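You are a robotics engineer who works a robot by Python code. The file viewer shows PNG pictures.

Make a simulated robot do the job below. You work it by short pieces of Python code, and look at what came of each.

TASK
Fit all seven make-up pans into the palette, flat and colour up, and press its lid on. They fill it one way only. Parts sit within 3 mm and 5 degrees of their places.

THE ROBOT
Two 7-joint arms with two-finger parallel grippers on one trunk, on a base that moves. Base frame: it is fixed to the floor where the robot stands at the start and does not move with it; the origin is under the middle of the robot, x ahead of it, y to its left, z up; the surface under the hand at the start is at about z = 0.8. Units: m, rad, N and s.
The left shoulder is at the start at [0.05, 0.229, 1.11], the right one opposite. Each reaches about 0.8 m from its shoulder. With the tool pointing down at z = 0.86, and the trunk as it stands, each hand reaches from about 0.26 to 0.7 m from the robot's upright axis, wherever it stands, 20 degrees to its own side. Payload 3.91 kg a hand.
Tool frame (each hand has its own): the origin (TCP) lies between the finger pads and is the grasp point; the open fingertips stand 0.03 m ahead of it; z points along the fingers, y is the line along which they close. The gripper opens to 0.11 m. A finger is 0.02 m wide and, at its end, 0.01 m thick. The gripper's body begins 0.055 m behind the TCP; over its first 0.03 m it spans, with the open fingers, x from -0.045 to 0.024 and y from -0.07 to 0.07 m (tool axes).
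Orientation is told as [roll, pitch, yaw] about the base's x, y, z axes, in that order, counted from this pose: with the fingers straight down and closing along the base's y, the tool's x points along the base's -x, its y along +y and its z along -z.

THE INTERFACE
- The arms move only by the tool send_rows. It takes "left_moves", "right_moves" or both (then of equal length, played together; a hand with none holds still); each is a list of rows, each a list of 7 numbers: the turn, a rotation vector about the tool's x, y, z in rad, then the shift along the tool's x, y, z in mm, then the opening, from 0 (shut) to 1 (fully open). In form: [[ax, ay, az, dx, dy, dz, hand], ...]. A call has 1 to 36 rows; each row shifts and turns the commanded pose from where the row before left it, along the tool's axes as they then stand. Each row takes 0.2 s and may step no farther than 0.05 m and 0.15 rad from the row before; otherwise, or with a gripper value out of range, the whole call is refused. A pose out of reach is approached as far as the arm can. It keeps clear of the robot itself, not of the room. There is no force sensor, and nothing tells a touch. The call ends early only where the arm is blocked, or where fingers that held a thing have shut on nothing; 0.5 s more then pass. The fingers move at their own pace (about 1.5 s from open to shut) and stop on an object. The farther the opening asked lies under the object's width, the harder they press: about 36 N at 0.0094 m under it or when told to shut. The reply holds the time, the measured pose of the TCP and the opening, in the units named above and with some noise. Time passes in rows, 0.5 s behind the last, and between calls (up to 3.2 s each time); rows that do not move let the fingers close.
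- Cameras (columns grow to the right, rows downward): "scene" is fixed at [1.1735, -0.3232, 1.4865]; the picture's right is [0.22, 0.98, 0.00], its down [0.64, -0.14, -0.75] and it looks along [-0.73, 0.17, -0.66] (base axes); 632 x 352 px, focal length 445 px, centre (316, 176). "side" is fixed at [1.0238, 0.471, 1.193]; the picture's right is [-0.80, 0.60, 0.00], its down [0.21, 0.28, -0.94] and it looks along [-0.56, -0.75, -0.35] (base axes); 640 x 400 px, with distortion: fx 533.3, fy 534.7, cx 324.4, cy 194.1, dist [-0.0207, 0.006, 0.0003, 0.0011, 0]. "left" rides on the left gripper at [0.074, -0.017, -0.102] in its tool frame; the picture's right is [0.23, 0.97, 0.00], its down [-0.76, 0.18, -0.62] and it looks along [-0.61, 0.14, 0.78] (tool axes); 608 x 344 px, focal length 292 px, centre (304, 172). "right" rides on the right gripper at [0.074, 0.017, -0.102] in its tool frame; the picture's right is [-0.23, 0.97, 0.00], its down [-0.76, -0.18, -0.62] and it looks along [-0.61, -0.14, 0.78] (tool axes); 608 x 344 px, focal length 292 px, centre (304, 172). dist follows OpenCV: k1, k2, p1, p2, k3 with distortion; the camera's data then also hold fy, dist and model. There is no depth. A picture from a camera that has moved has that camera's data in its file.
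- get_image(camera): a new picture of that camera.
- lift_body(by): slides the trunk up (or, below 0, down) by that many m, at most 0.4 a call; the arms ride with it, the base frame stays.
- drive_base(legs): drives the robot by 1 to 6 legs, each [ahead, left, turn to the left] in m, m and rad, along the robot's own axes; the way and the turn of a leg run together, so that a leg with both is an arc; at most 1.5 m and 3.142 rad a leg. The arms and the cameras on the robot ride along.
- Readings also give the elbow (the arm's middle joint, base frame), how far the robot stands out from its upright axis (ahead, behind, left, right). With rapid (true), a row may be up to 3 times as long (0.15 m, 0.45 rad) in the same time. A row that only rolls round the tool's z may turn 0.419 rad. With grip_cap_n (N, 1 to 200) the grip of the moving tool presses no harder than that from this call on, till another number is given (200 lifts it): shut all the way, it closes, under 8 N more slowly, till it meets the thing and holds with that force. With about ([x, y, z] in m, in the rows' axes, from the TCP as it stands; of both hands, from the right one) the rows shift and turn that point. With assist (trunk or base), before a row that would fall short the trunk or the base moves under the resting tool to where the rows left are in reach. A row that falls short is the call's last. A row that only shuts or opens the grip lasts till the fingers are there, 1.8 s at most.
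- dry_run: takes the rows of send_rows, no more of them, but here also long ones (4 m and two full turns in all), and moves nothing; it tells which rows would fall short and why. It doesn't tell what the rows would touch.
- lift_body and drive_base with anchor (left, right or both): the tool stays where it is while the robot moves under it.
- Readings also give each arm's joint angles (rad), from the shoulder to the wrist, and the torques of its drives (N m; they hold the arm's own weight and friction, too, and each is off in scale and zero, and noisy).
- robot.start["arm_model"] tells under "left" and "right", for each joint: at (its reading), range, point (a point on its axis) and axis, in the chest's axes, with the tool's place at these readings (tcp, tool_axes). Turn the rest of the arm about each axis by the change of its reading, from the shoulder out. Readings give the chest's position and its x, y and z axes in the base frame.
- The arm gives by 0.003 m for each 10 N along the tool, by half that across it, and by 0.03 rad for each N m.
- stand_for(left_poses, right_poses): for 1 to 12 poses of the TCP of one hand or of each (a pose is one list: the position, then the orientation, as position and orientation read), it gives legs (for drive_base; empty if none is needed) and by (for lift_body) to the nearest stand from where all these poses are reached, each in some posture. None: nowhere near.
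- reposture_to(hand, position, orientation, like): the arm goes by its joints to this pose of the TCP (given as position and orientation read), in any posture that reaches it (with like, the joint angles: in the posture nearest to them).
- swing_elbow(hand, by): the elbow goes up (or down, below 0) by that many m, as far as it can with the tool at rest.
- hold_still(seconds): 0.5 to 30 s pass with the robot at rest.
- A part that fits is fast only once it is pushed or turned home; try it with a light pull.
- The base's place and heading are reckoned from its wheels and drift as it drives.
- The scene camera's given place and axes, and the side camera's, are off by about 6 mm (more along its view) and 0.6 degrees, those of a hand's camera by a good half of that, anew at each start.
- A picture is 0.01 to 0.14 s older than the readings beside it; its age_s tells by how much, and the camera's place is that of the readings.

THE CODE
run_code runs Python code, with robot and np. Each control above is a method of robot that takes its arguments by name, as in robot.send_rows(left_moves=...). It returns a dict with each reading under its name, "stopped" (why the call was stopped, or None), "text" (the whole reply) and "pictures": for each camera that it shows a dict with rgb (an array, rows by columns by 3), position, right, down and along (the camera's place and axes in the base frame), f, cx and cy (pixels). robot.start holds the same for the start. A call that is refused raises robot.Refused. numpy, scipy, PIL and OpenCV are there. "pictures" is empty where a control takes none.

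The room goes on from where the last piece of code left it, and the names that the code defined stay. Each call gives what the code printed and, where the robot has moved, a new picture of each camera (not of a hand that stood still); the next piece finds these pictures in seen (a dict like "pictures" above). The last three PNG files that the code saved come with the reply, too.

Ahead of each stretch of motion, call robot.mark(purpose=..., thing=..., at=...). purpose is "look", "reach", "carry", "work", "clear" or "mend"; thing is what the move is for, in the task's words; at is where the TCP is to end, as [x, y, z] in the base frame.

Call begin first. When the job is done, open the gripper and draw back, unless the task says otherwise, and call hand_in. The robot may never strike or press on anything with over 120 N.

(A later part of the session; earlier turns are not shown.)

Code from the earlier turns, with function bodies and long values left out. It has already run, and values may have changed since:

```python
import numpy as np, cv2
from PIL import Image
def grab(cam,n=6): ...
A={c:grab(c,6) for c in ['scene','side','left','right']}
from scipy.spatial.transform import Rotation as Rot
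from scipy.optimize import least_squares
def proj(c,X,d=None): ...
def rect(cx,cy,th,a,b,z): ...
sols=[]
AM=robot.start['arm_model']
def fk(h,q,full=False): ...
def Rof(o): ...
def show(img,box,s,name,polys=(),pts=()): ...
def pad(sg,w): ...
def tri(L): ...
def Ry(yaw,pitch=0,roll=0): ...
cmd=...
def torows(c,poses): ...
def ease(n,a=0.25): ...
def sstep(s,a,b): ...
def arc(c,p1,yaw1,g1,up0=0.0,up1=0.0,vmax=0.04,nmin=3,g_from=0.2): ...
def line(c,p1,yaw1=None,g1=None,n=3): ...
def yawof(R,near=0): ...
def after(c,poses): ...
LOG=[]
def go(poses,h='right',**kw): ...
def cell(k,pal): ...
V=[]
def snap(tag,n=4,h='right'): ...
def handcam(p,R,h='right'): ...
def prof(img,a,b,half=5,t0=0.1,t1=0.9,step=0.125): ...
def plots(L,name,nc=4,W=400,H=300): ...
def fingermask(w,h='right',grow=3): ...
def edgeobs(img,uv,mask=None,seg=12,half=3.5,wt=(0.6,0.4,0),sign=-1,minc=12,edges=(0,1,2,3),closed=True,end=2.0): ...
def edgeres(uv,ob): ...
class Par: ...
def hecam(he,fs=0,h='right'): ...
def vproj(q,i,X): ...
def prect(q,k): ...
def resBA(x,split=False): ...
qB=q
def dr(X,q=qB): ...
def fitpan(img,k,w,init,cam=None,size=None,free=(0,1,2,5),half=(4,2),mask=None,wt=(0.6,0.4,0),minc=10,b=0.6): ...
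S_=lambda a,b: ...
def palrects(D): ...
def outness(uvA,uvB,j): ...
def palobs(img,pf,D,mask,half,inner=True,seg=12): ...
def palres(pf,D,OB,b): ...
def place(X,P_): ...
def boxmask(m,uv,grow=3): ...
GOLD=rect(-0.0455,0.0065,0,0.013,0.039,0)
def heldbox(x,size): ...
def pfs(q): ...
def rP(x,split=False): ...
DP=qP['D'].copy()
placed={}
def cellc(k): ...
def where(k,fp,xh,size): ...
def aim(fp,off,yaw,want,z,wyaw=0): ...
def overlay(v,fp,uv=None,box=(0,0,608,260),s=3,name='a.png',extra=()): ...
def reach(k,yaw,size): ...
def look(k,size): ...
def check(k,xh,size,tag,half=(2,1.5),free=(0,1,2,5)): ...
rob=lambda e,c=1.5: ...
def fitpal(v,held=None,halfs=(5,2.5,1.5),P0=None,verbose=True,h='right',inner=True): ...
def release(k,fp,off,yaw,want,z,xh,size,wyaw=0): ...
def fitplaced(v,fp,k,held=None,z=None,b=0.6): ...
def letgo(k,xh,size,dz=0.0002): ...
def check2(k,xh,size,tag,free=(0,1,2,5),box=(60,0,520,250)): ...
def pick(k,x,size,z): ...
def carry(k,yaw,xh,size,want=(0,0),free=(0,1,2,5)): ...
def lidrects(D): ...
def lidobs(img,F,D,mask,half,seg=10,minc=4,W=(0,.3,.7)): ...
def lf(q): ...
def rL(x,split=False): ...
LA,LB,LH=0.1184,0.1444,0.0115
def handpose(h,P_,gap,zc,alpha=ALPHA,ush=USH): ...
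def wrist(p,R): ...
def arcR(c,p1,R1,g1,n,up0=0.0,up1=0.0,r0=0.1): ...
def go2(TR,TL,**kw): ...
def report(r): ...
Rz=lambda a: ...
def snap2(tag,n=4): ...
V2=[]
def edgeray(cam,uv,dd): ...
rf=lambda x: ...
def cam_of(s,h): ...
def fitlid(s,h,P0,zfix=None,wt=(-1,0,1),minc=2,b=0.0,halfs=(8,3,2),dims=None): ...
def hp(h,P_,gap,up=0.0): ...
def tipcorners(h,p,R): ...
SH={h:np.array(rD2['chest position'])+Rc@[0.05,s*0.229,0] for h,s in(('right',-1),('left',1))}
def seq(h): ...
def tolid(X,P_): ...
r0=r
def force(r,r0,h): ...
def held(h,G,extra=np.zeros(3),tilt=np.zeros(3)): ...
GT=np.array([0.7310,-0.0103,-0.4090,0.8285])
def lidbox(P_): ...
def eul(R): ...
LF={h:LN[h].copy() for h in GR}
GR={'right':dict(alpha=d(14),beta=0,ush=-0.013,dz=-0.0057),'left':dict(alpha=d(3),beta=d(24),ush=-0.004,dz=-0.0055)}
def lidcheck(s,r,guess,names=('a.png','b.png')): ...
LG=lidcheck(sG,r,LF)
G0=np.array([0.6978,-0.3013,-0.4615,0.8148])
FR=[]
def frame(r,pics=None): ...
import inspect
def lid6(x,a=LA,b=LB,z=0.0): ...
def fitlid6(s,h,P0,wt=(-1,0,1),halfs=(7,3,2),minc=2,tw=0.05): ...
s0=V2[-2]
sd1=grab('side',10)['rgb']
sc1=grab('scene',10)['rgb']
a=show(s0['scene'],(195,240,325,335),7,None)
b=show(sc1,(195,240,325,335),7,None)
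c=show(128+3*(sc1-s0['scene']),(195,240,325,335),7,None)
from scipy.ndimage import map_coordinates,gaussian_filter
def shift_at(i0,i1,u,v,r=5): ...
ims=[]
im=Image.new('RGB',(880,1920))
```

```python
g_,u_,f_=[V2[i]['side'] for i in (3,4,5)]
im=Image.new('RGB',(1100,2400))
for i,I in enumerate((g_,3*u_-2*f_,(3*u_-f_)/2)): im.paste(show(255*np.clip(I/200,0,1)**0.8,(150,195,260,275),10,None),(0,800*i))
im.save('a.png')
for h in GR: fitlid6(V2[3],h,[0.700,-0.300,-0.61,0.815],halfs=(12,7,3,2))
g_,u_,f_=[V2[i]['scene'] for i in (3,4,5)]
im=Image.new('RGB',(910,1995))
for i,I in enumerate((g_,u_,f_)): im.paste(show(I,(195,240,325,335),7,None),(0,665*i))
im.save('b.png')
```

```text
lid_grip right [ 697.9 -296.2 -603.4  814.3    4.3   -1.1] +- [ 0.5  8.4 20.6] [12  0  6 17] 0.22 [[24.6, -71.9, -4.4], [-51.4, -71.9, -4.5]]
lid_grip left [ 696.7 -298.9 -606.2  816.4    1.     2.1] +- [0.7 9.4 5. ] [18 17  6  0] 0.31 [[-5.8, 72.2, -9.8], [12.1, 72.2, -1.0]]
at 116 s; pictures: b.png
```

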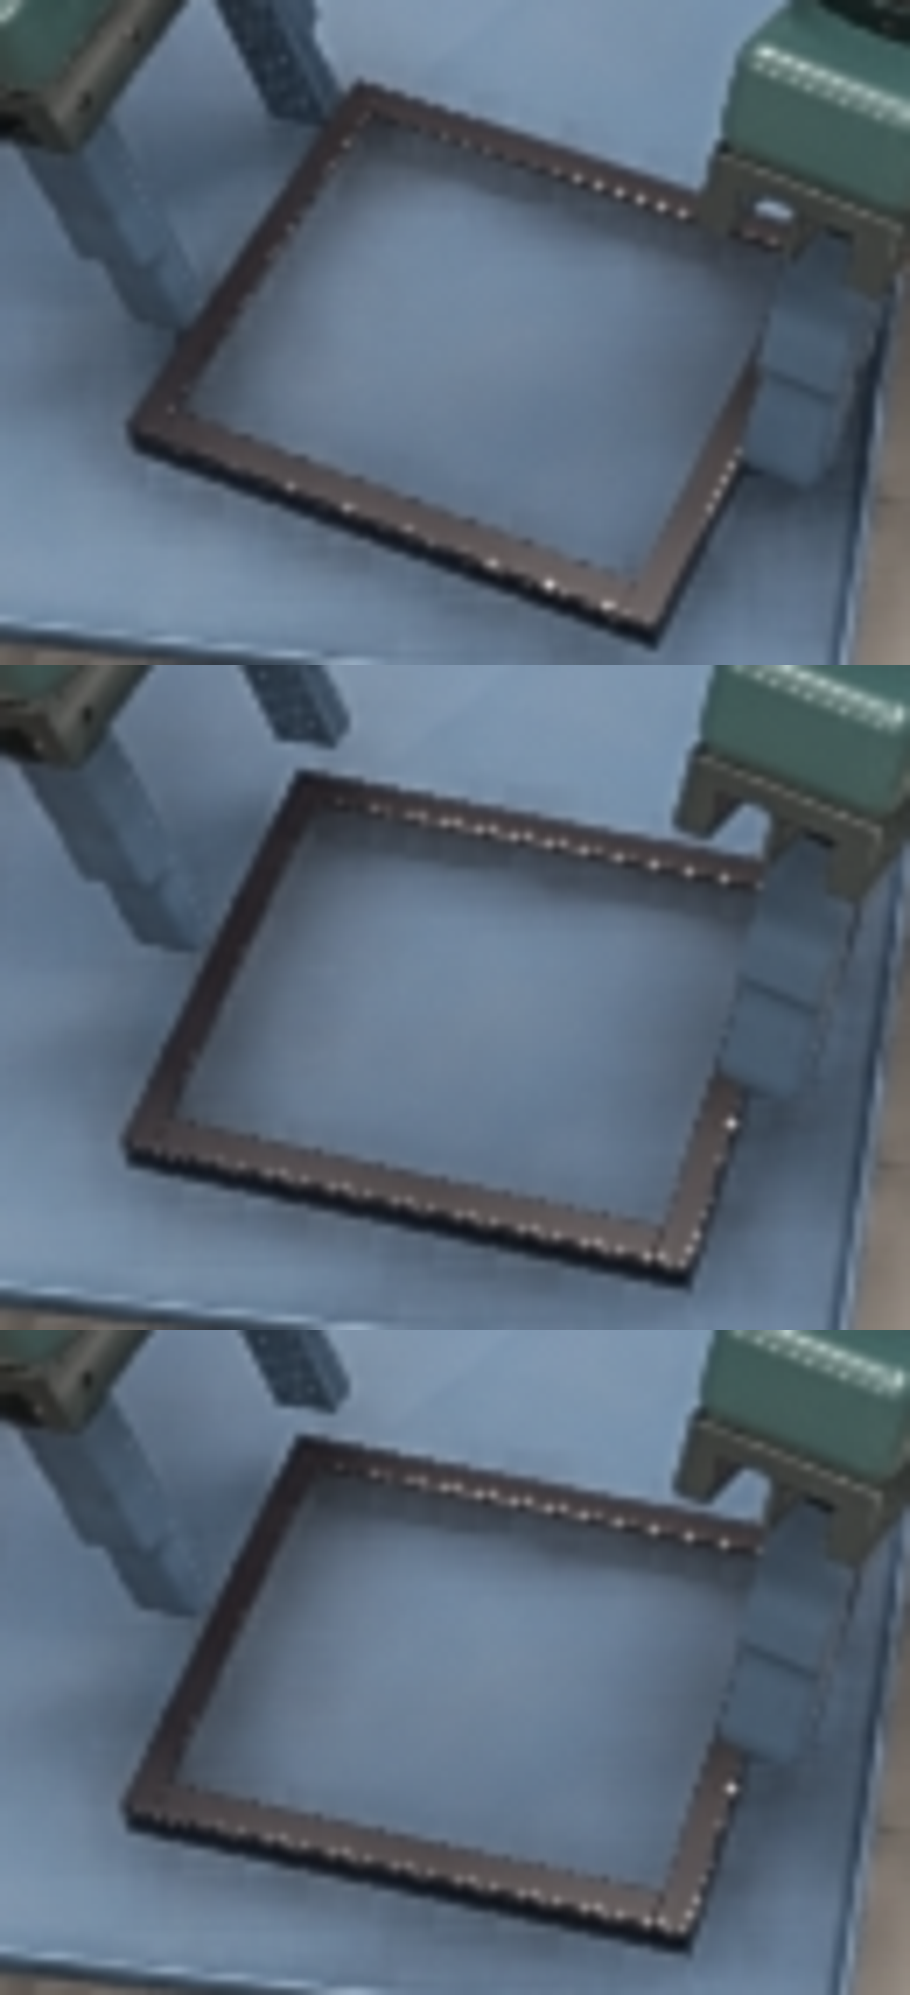

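```python
g_,u_,f_=[V2[i]['side'] for i in (3,4,5)]
for nm,I in zip(('a.png','b.png','c.png'),(g_,3*u_-2*f_,(3*u_-f_)/2)): show(255*np.clip(I/200,0,1)**0.8,(150,195,260,275),10,nm)
```

```text
at 116 s; pictures: a.png, b.png, c.png
```

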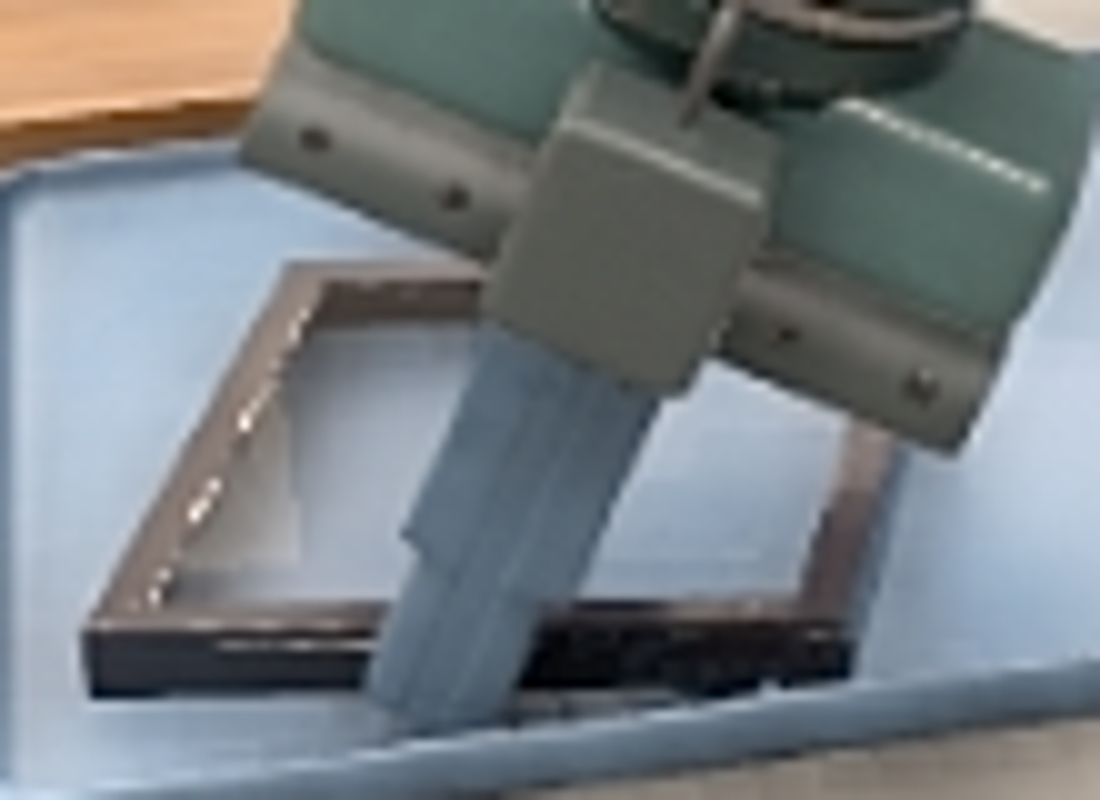

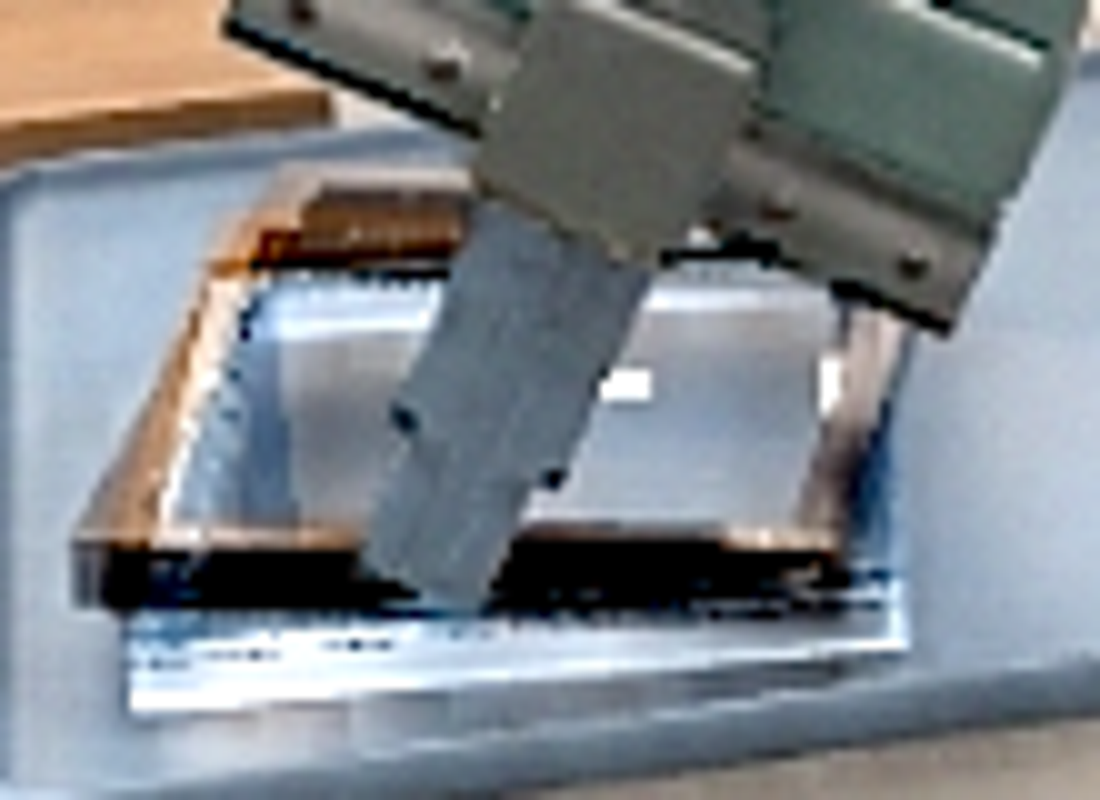

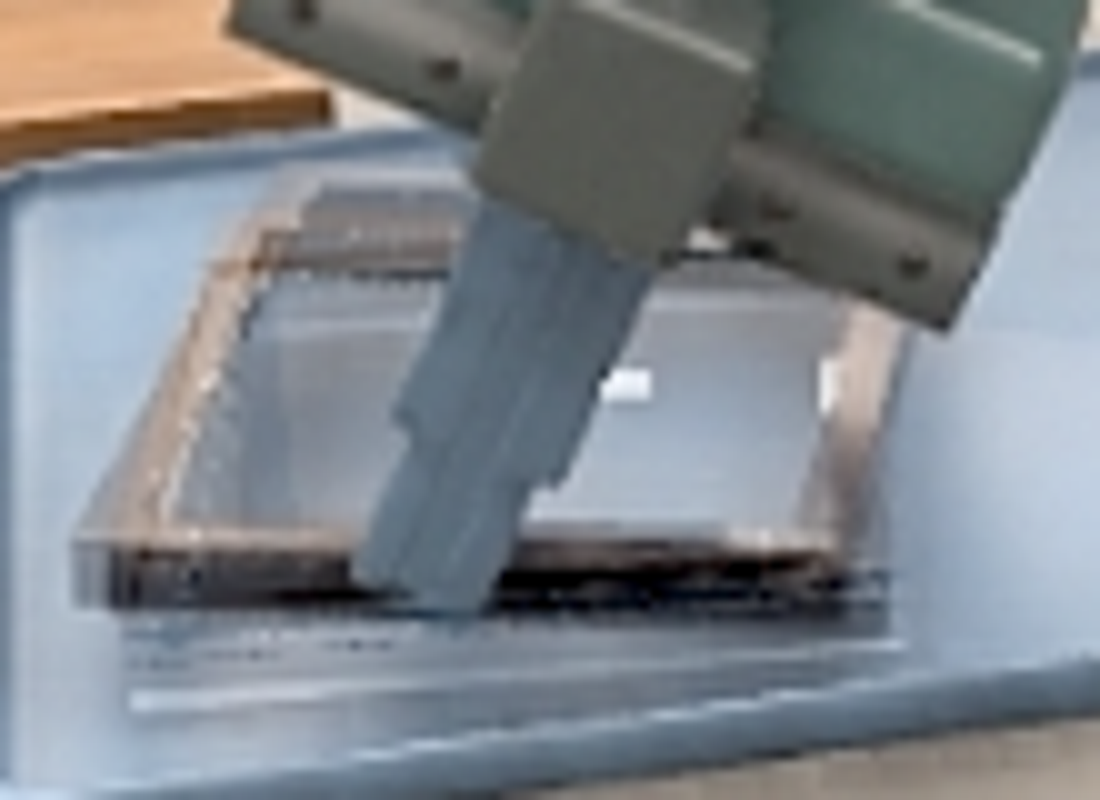

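```python
def two(seq):
    TR=[held('right',G,np.array([0,q,0])+ex[0],tl) for G,q,ex,tl in seq]
    TL=[held('left',G,np.array([0,-q,0])+ex[1],tl) for G,q,ex,tl in seq]
    return TR,TL
G0=np.array(G0);Z3=np.zeros(3);up=lambda z:np.array([0,0,0,z])
DSQ=0.004
seq=[(G0+up(z),q,(Z3,Z3),Z3) for z,q in((0.003,0),(0,-0.0005),(0,0.0015),(0,0.0035),(0.001,DSQ),(0.006,DSQ),(0.012,DSQ),(0.015,DSQ))]
TR,TL=two(seq)
robot.mark(purpose='mend',thing='lid',at=[float(v) for v in TR[-1][0]])
r=go2(TR,TL);GC=G0+up(0.015)
frame(r)
s=snap2('lid_up3')
for h in GR:
    print(h,(force(r,r0,h)@Rz(G0[2])).round(1))
    for s_ in(FR[-1],s): fitlid6(s_,h,np.array(LG[h])+[0,0,0,0.014]+np.r_[(Rz(G0[2])@[0,0.004 if h=='right' else -0.004,0])[:2],0,0],halfs=(10,5,3,2))
```

```text
t 117.5 stopped None chest [0.1222, 0.0066, 1.1105] [0.119, 0.0066, -0.342]
right cmd [ 0.6497 -0.3698  0.8512] err mm [-1.1 -4.7 -0.6] rot mrad [-15.1  13.   -8. ] w 0.0569 
   q [1.253, 0.36, -1.086, 0.831, -1.838, 1.524, -1.059] tau [18.28, -6.44, 5.96, 5.59, 2.36, -1.25, -0.08]
left cmd [ 0.7182 -0.2253  0.8533] err mm [ 3.6  4.6 -2.3] rot mrad [18.7 -6.9  9.6] w 0.0 
   q [1.559, -0.009, -1.915, 0.871, -1.66, 0.99, -0.71] tau [12.19, -7.67, 10.12, 1.39, 1.64, -2.84, -0.16]
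right [-0.3 11.4  0.2]
f3 right [ 701.1 -296.7 -470.6  828.2   16.4    9.5] +- [ 0.4  8.3 16.9] [13  0  6 18] 0.33 [[25.2, -71.8, -3.8], [-50.8, -71.9, -4.1]]
lid_up3 right [ 701.1 -296.7 -470.9  828.3   17.6    9.4] +- [ 0.4  8.3 16.7] [13  0  6 18] 0.3 [[25.2, -71.7, -3.8], [-50.8, -72.0, -4.1]]
left [ -1.3 -12.4   1.9]
f3 left [ 695.2 -306.9 -472.1  830.    19.8   -1. ] +- [0.6 9.3 4.5] [18 17  6  0] 0.26 [[-13.2, 72.0, -10.2], [5.1, 72.5, -2.1]]
lid_up3 left [ 695.3 -306.9 -472.2  830.1   18.5   -0.6] +- [0.6 9.2 4.4] [18 17  6  0] 0.26 [[-13.3, 72.0, -10.2], [5.0, 72.5, -2.1]]
at 118 s; pictures: scene, right, left, side
```

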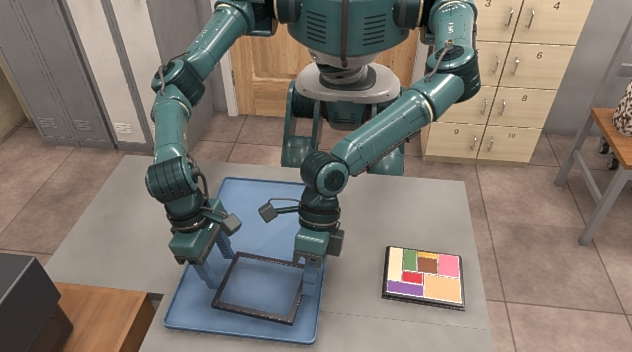

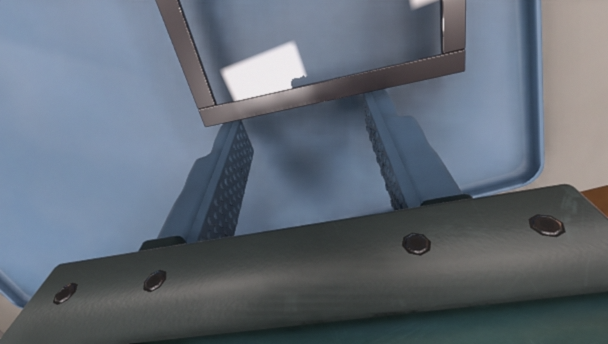

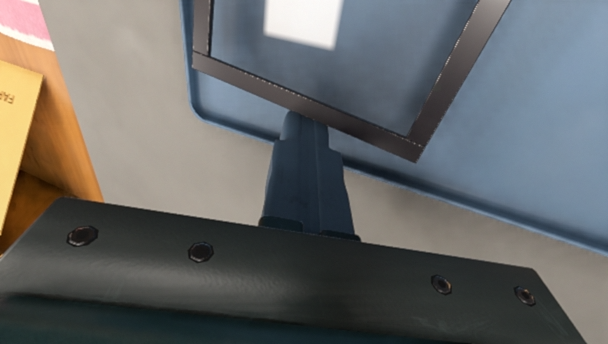

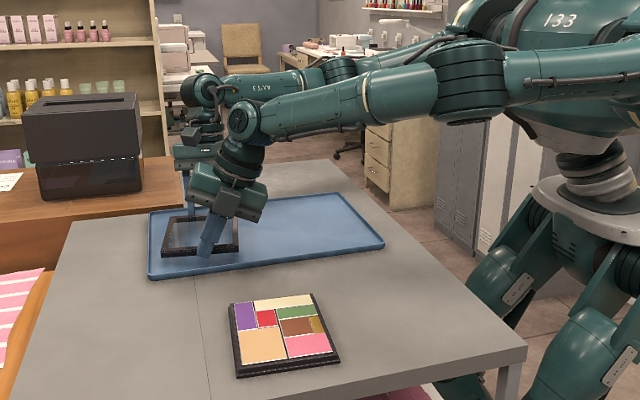

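```python
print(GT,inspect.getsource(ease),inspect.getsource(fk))
# measured lid pose now (mean of both cameras) against the virtual pose
meas=np.array([0.6982,-0.3018,-0.4715]);print('offset',(meas-GC[:3])*1000)
GT2=np.array([0.7308-0.0003,-0.0101+0.0005,-0.4085+0.008,GC[3]])
LEV=np.array([0,0,0.0024])
N=20;ts=(1-np.cos(np.pi*np.arange(1,N+1)/N))/2
seq=[(GC+(GT2-GC)*t,DSQ,(LEV*min(1,(i+1)/3),Z3),Z3) for i,t in enumerate(ts)]
TR,TL=two(seq)
dr=robot.dry_run(right_moves=torows(cmd['right'],TR),left_moves=torows(cmd['left'],TL))
print(dr['text'])
print(SH)
for h,T in(('right',TR),('left',TL)):
    print(h,[round(float(np.linalg.norm(wrist(p,R)-SH[h])),3) for p,R,g in T])
```

```text
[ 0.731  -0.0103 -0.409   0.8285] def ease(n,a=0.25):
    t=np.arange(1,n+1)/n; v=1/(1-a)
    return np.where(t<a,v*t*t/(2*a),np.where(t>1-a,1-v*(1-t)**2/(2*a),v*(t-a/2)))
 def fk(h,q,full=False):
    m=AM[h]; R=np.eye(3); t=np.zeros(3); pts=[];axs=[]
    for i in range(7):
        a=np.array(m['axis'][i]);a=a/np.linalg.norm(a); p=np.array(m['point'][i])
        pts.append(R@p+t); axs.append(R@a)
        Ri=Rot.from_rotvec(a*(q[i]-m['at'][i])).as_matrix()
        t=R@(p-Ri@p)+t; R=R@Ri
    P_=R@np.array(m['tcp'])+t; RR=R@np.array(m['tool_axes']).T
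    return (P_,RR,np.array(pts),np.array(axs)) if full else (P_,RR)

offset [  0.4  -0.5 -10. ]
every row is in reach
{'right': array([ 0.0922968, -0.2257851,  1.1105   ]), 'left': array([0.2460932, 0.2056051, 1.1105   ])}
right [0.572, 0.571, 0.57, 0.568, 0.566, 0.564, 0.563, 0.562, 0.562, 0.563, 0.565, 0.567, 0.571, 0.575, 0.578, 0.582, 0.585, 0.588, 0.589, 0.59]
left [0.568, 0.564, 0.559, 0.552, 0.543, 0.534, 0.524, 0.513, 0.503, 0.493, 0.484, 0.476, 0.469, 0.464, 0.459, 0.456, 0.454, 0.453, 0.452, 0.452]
at 118 s; pictures: scene, side
```

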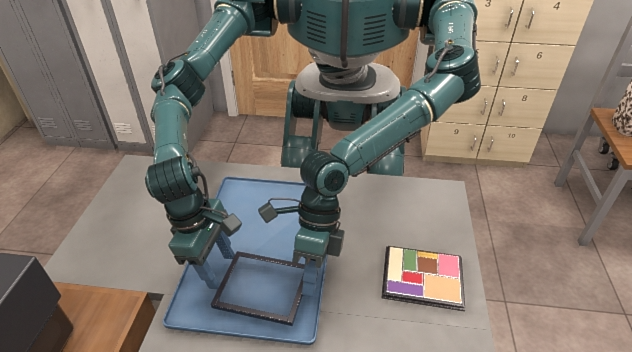

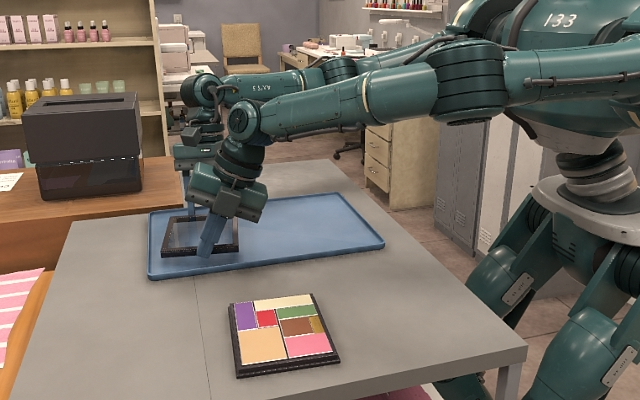

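```python
for ex in(0,0.004,0.008,0.012,0.02):
    sq=seq+[(GT2+np.array([ex,ex*0.3,0,-0.014]),DSQ,(LEV,Z3),Z3)]
    TR_,TL_=two(sq)
    dr=robot.dry_run(right_moves=torows(cmd['right'],TR_),left_moves=torows(cmd['left'],TL_))
    print(ex,round(float(np.linalg.norm(wrist(*TR_[-1][:2])-SH['right'])),4),dr['text'][:300])
print(AM['right']['range'])
q=np.array(r['right_joint angles'])
for e in(0.83,0.7,0.6,0.5,0.4,0.3,0.1):
    q[3]=e;P_,R_,pts,ax=fk('right',q,True);print(e,np.linalg.norm(wrist(P_,R_)-[0.05,-0.229,0]).round(4))
```

```text
0 0.5919 every row is in reach
0.004 0.596 every row is in reach
0.008 0.6001 every row is in reach
0.012 0.6042 every row is in reach
0.02 0.6124 every row is in reach
[[-1.15192, 2.96706], [-0.40143, 2.56563], [-2.56563, 2.56563], [0.03491, 2.51327], [-2.86234, 2.86234], [-2.00713, 2.00713], [-3.00197, 3.00197]]
0.83 0.5744
0.7 0.5868
0.6 0.5946
0.5 0.601
0.4 0.6058
0.3 0.6092
0.1 0.6113
at 118 s; pictures: scene, side
```

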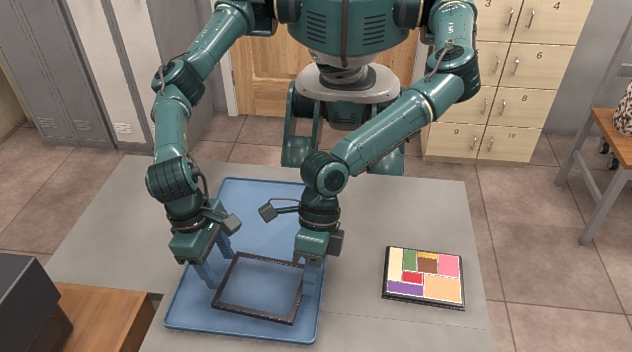

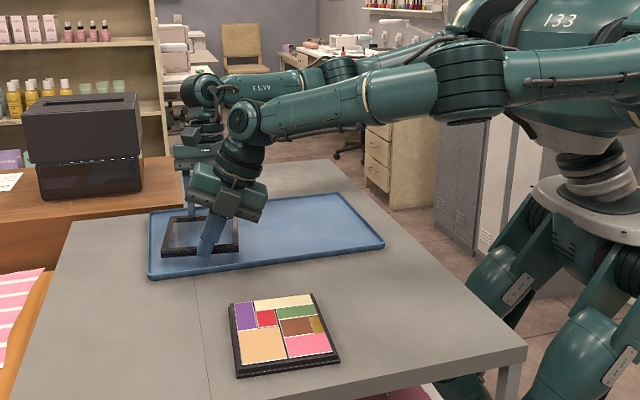

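```python
seq=[(GC+(GT2-GC)*t+up(0.003*np.sin(np.pi*(i+1)/N)),DSQ,(LEV*min(1,(i+1)/3),Z3),Z3) for i,t in enumerate(ts)]
TR,TL=two(seq)
robot.mark(purpose='carry',thing='lid',at=[float(v) for v in TR[-1][0]-[0,0,0.012]])
r=go2(TR,TL);GC=GT2.copy()
frame(r)
s=snap2('lid_over')
im=np.concatenate([s['right']['img'],s['left']['img']],0)
Image.fromarray(np.clip(255*(im/255)**0.75,0,255).astype(np.uint8)).resize((1216,1376),Image.BICUBIC).save('c.png')
```

```text
t 121.8 stopped None chest [0.1221, 0.0068, 1.1109] [0.119, 0.0066, -0.342]
right cmd [ 0.6866 -0.0809  0.8536] err mm [-0.4 -4.9 -1.2] rot mrad [-19.5  13.7 -12. ] w 0.0569 
   q [1.292, -0.218, -1.178, 0.649, -1.95, 1.445, -0.707] tau [17.11, -9.19, 5.47, 5.72, 1.78, -2.25, -0.04]
left cmd [0.7462 0.0675 0.8533] err mm [ 2.5  6.1 -1.3] rot mrad [13.3 -6.6  1.7] w 0.0 
   q [1.723, 0.852, -2.063, 1.606, -1.772, 0.855, -0.77] tau [8.78, -6.63, 11.67, 2.78, 1.68, -2.93, -0.2]
at 122 s; pictures: scene, right, left, side, c.png
```

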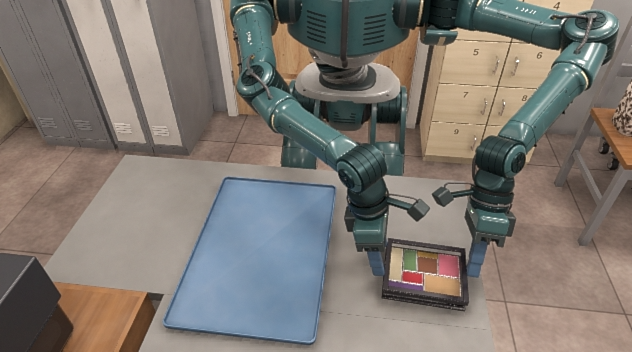

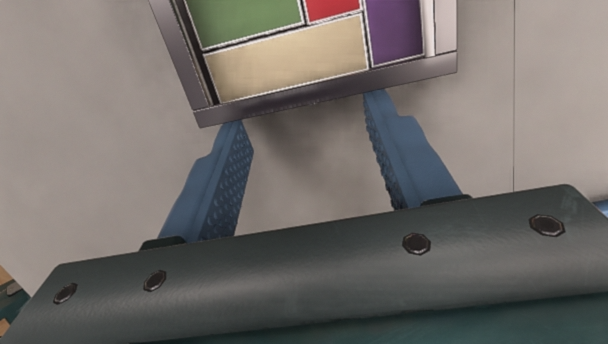

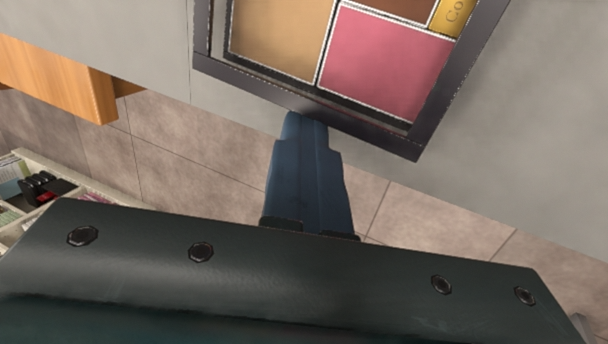

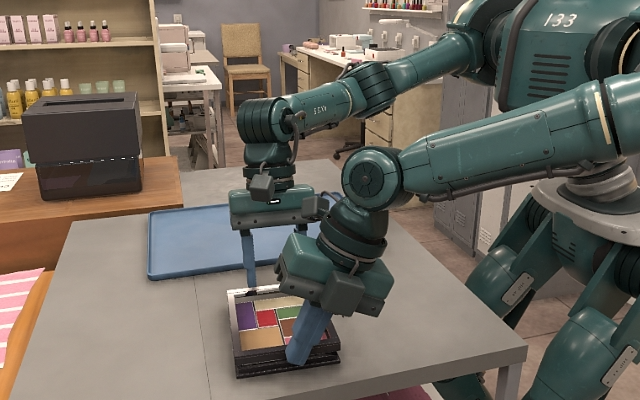

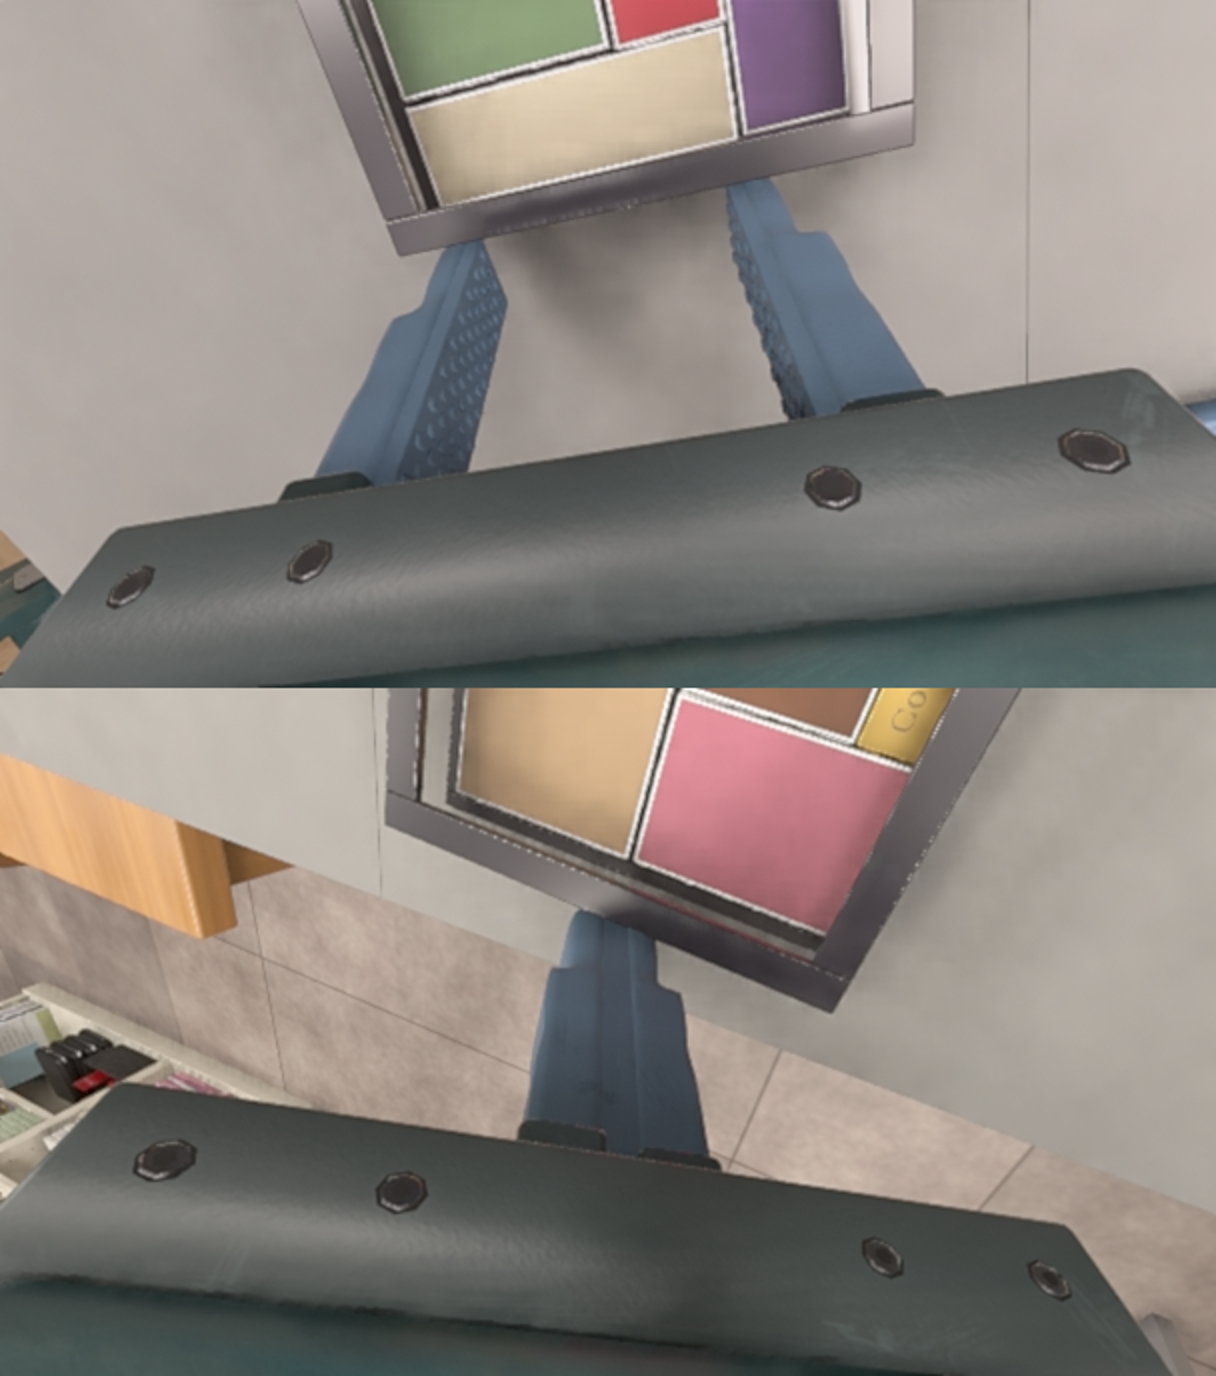

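```python
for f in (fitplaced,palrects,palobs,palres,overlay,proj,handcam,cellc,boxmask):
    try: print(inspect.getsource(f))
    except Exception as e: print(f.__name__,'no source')
print(DP,sols[0],placed)
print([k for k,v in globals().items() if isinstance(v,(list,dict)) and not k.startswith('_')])
s=snap2('lid_over',8)
show(255*(s['right']['img']/255)**0.75,(140,0,480,150),4,'a.png');show(255*(s['left']['img']/255)**0.75,(180,0,520,180),4,'b.png')
sd1=grab('side',12)['rgb'];sc1=grab('scene',12)['rgb']
im=Image.new('RGB',(1120,1600));im.paste(show(255*(sd1/255)**0.7,(215,275,355,385),8,None),(0,0));im.paste(show(255*(sc1/255)**0.7,(355,230,495,320),8,None),(0,880));im.save('c.png')
```

```text
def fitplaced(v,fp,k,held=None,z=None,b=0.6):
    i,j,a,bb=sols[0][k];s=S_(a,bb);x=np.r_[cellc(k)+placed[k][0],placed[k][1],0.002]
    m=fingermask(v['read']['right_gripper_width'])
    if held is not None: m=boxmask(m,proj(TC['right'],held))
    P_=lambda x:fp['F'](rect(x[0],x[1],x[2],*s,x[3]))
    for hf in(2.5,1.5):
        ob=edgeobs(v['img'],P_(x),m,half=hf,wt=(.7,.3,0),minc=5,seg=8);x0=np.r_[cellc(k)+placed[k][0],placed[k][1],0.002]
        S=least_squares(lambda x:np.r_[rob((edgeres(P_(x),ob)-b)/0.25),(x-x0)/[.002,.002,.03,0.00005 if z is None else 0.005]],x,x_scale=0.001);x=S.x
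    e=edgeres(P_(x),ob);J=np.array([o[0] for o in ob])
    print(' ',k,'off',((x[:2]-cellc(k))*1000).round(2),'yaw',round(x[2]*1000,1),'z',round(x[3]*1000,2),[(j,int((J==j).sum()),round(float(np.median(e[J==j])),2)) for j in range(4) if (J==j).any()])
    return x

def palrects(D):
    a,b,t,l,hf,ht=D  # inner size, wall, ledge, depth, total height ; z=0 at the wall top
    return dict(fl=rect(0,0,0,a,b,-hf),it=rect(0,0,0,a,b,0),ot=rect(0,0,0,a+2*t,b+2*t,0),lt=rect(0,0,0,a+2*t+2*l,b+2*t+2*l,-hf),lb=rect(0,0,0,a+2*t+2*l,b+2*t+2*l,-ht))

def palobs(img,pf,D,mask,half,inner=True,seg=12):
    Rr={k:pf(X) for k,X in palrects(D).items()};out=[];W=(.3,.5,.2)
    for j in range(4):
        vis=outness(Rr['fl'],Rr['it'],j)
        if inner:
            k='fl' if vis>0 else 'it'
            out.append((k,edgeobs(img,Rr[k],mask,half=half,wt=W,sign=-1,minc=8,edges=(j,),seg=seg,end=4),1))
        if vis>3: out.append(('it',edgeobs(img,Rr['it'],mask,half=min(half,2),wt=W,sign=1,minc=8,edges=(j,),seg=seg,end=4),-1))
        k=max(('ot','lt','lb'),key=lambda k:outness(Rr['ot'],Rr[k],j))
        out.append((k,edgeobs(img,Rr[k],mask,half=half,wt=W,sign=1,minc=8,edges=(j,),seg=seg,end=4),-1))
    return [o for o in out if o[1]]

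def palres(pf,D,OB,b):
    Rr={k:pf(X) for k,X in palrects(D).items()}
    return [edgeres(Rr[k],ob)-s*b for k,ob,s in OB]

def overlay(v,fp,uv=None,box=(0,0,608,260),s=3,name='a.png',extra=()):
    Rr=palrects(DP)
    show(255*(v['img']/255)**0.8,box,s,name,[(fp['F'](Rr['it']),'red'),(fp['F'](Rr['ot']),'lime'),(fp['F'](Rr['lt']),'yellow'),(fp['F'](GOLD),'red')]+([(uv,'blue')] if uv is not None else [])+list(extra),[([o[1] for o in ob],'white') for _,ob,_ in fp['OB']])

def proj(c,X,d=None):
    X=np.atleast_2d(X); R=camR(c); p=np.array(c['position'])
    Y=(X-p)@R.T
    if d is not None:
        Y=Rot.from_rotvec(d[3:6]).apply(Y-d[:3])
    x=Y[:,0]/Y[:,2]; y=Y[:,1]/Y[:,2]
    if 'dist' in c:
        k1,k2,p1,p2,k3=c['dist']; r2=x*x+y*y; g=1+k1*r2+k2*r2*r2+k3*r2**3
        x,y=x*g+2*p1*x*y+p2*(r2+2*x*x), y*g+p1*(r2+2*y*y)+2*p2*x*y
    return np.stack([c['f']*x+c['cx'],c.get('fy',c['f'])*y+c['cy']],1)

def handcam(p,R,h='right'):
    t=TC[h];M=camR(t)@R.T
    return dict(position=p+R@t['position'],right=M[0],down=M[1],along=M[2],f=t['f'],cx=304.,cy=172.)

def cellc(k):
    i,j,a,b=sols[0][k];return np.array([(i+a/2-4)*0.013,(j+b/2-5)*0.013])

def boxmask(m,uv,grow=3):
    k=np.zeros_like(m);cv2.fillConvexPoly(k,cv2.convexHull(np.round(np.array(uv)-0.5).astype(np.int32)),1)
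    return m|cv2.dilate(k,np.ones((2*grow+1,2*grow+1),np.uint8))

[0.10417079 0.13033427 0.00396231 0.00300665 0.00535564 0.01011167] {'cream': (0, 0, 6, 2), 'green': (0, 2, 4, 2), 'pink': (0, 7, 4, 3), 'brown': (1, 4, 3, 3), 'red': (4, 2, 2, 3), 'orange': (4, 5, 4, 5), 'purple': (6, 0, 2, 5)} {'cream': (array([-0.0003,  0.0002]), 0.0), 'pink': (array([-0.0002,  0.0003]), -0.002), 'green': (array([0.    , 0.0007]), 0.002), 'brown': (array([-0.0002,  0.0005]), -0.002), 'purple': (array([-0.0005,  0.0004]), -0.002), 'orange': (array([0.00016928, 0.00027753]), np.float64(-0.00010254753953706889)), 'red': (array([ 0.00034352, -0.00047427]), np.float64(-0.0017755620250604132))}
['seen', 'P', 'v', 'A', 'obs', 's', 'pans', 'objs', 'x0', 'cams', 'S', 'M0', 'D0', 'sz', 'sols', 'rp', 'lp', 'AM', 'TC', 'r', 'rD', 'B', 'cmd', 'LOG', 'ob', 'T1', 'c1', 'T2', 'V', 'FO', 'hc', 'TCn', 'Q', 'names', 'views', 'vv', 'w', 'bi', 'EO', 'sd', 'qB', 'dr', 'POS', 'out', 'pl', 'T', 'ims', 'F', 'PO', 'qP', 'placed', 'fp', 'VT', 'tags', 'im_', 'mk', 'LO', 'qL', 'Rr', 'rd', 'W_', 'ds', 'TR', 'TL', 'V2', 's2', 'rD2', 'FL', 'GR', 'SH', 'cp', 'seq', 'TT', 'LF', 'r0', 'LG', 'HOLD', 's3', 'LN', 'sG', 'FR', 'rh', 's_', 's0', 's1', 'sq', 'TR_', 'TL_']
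at 122 s; pictures: a.png, b.png, c.png
```

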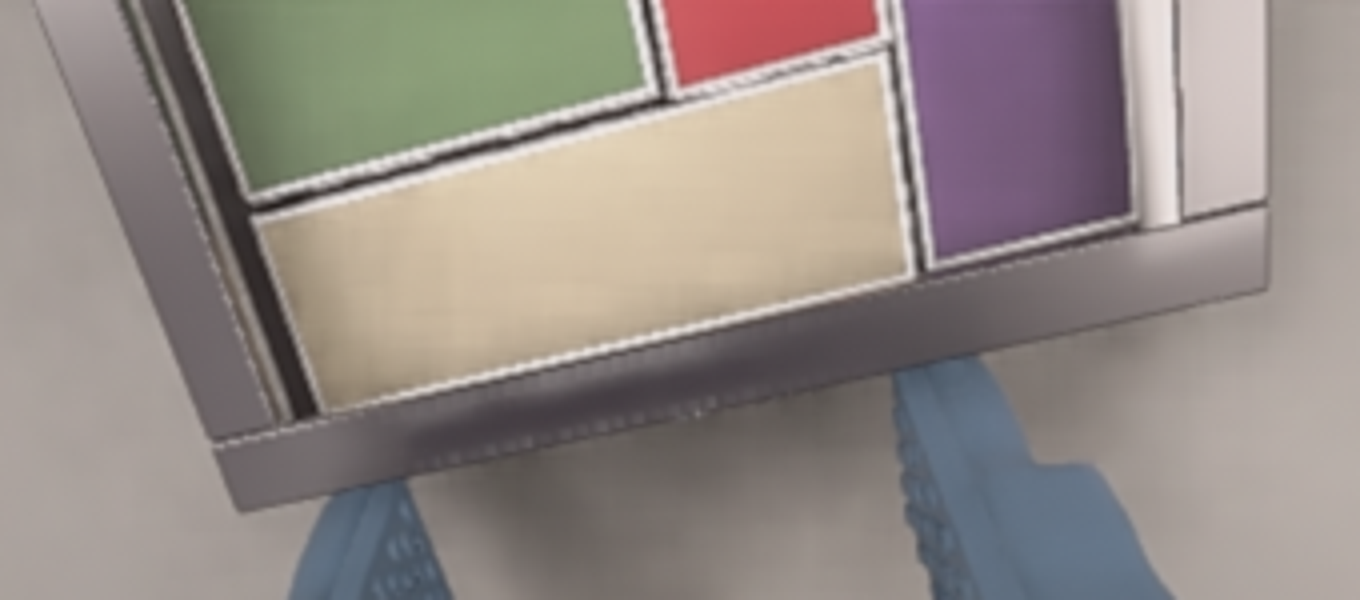

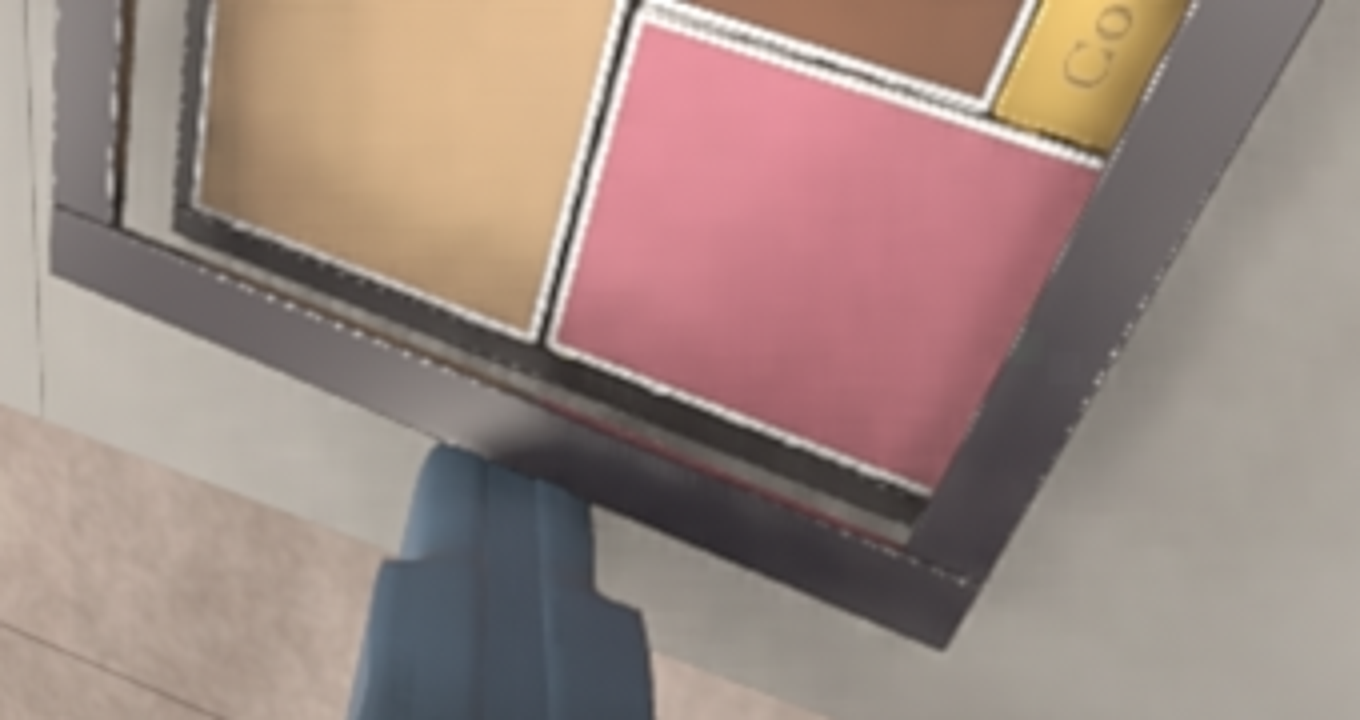

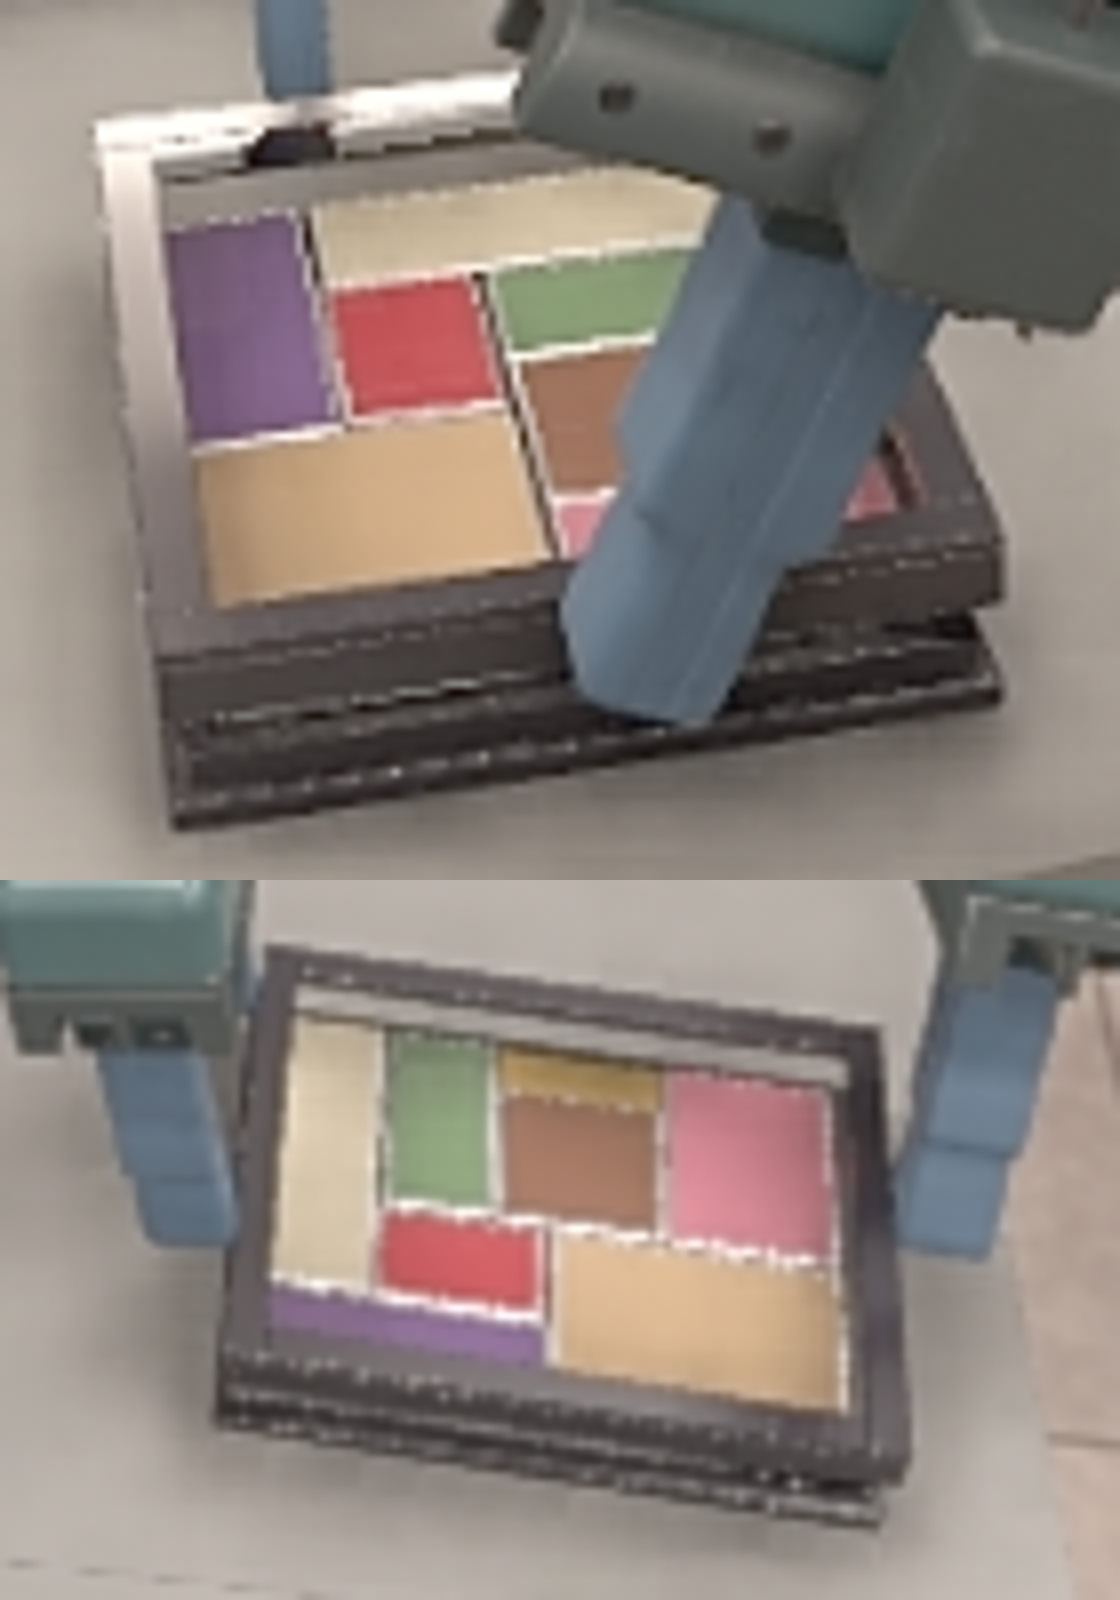

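```python
print([(v_.get('tag'),v_['read'].get('t')) for v_ in V])
ims=[V[i]['img'][:260] for i in(-3,-2,-1)]
Image.fromarray(np.clip(np.concatenate(ims,0),0,255).astype(np.uint8)).resize((1216,1560),Image.BICUBIC).save('a.png')
im=np.concatenate([np.concatenate([V2[i][h]['img'] for h in GR],1) for i in(0,1)],0)
Image.fromarray(np.clip(im,0,255).astype(np.uint8)).save('b.png')
print(S_(4,3),GOLD)
```

```text
[('cream_hover', 6.5), ('cream_hover2', 8.1), ('cream_grip', 10.4), ('cream_over', 14.9), ('cream_in', 15.9), ('cream_rel', 17.0), ('pink_hover', 21.3), ('pink_grip', 23.3), ('pink_over', 27.9), ('pink_in', 29.5), ('pink_rel', 30.6), ('green_hover', 34.6), ('green_grip', 36.6), ('green_over', 39.9), ('green_in', 40.8), ('green_rel', 41.9), ('brown_hover', 45.9), ('brown_grip', 48.1), ('brown_over', 52.3), ('brown_in', 53.4), ('brown_rel', 53.9), ('purple_hover', 57.4), ('purple_grip', 59.3), ('purple_over', 62.8), ('purple_over2', 63.6), ('purple_in', 64.4), ('purple_rel', 65.0), ('orange_hover', 67.9), ('orange_grip', 69.9), ('orange_over', 74.3), ('orange_in', 75.3), ('orange_rel', 75.9), ('red_hover', 80.7), ('red_grip', 82.7), ('red_over', 87.0), ('red_in', 87.9), ('red_in2', 89.2), ('red_rel', 89.8)]
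(0.050320000000000004, 0.037340000000000005) [[-0.052 -0.013  0.   ]
 [-0.052  0.026  0.   ]
 [-0.039  0.026  0.   ]
 [-0.039 -0.013  0.   ]]
at 122 s; pictures: a.png, b.png
```

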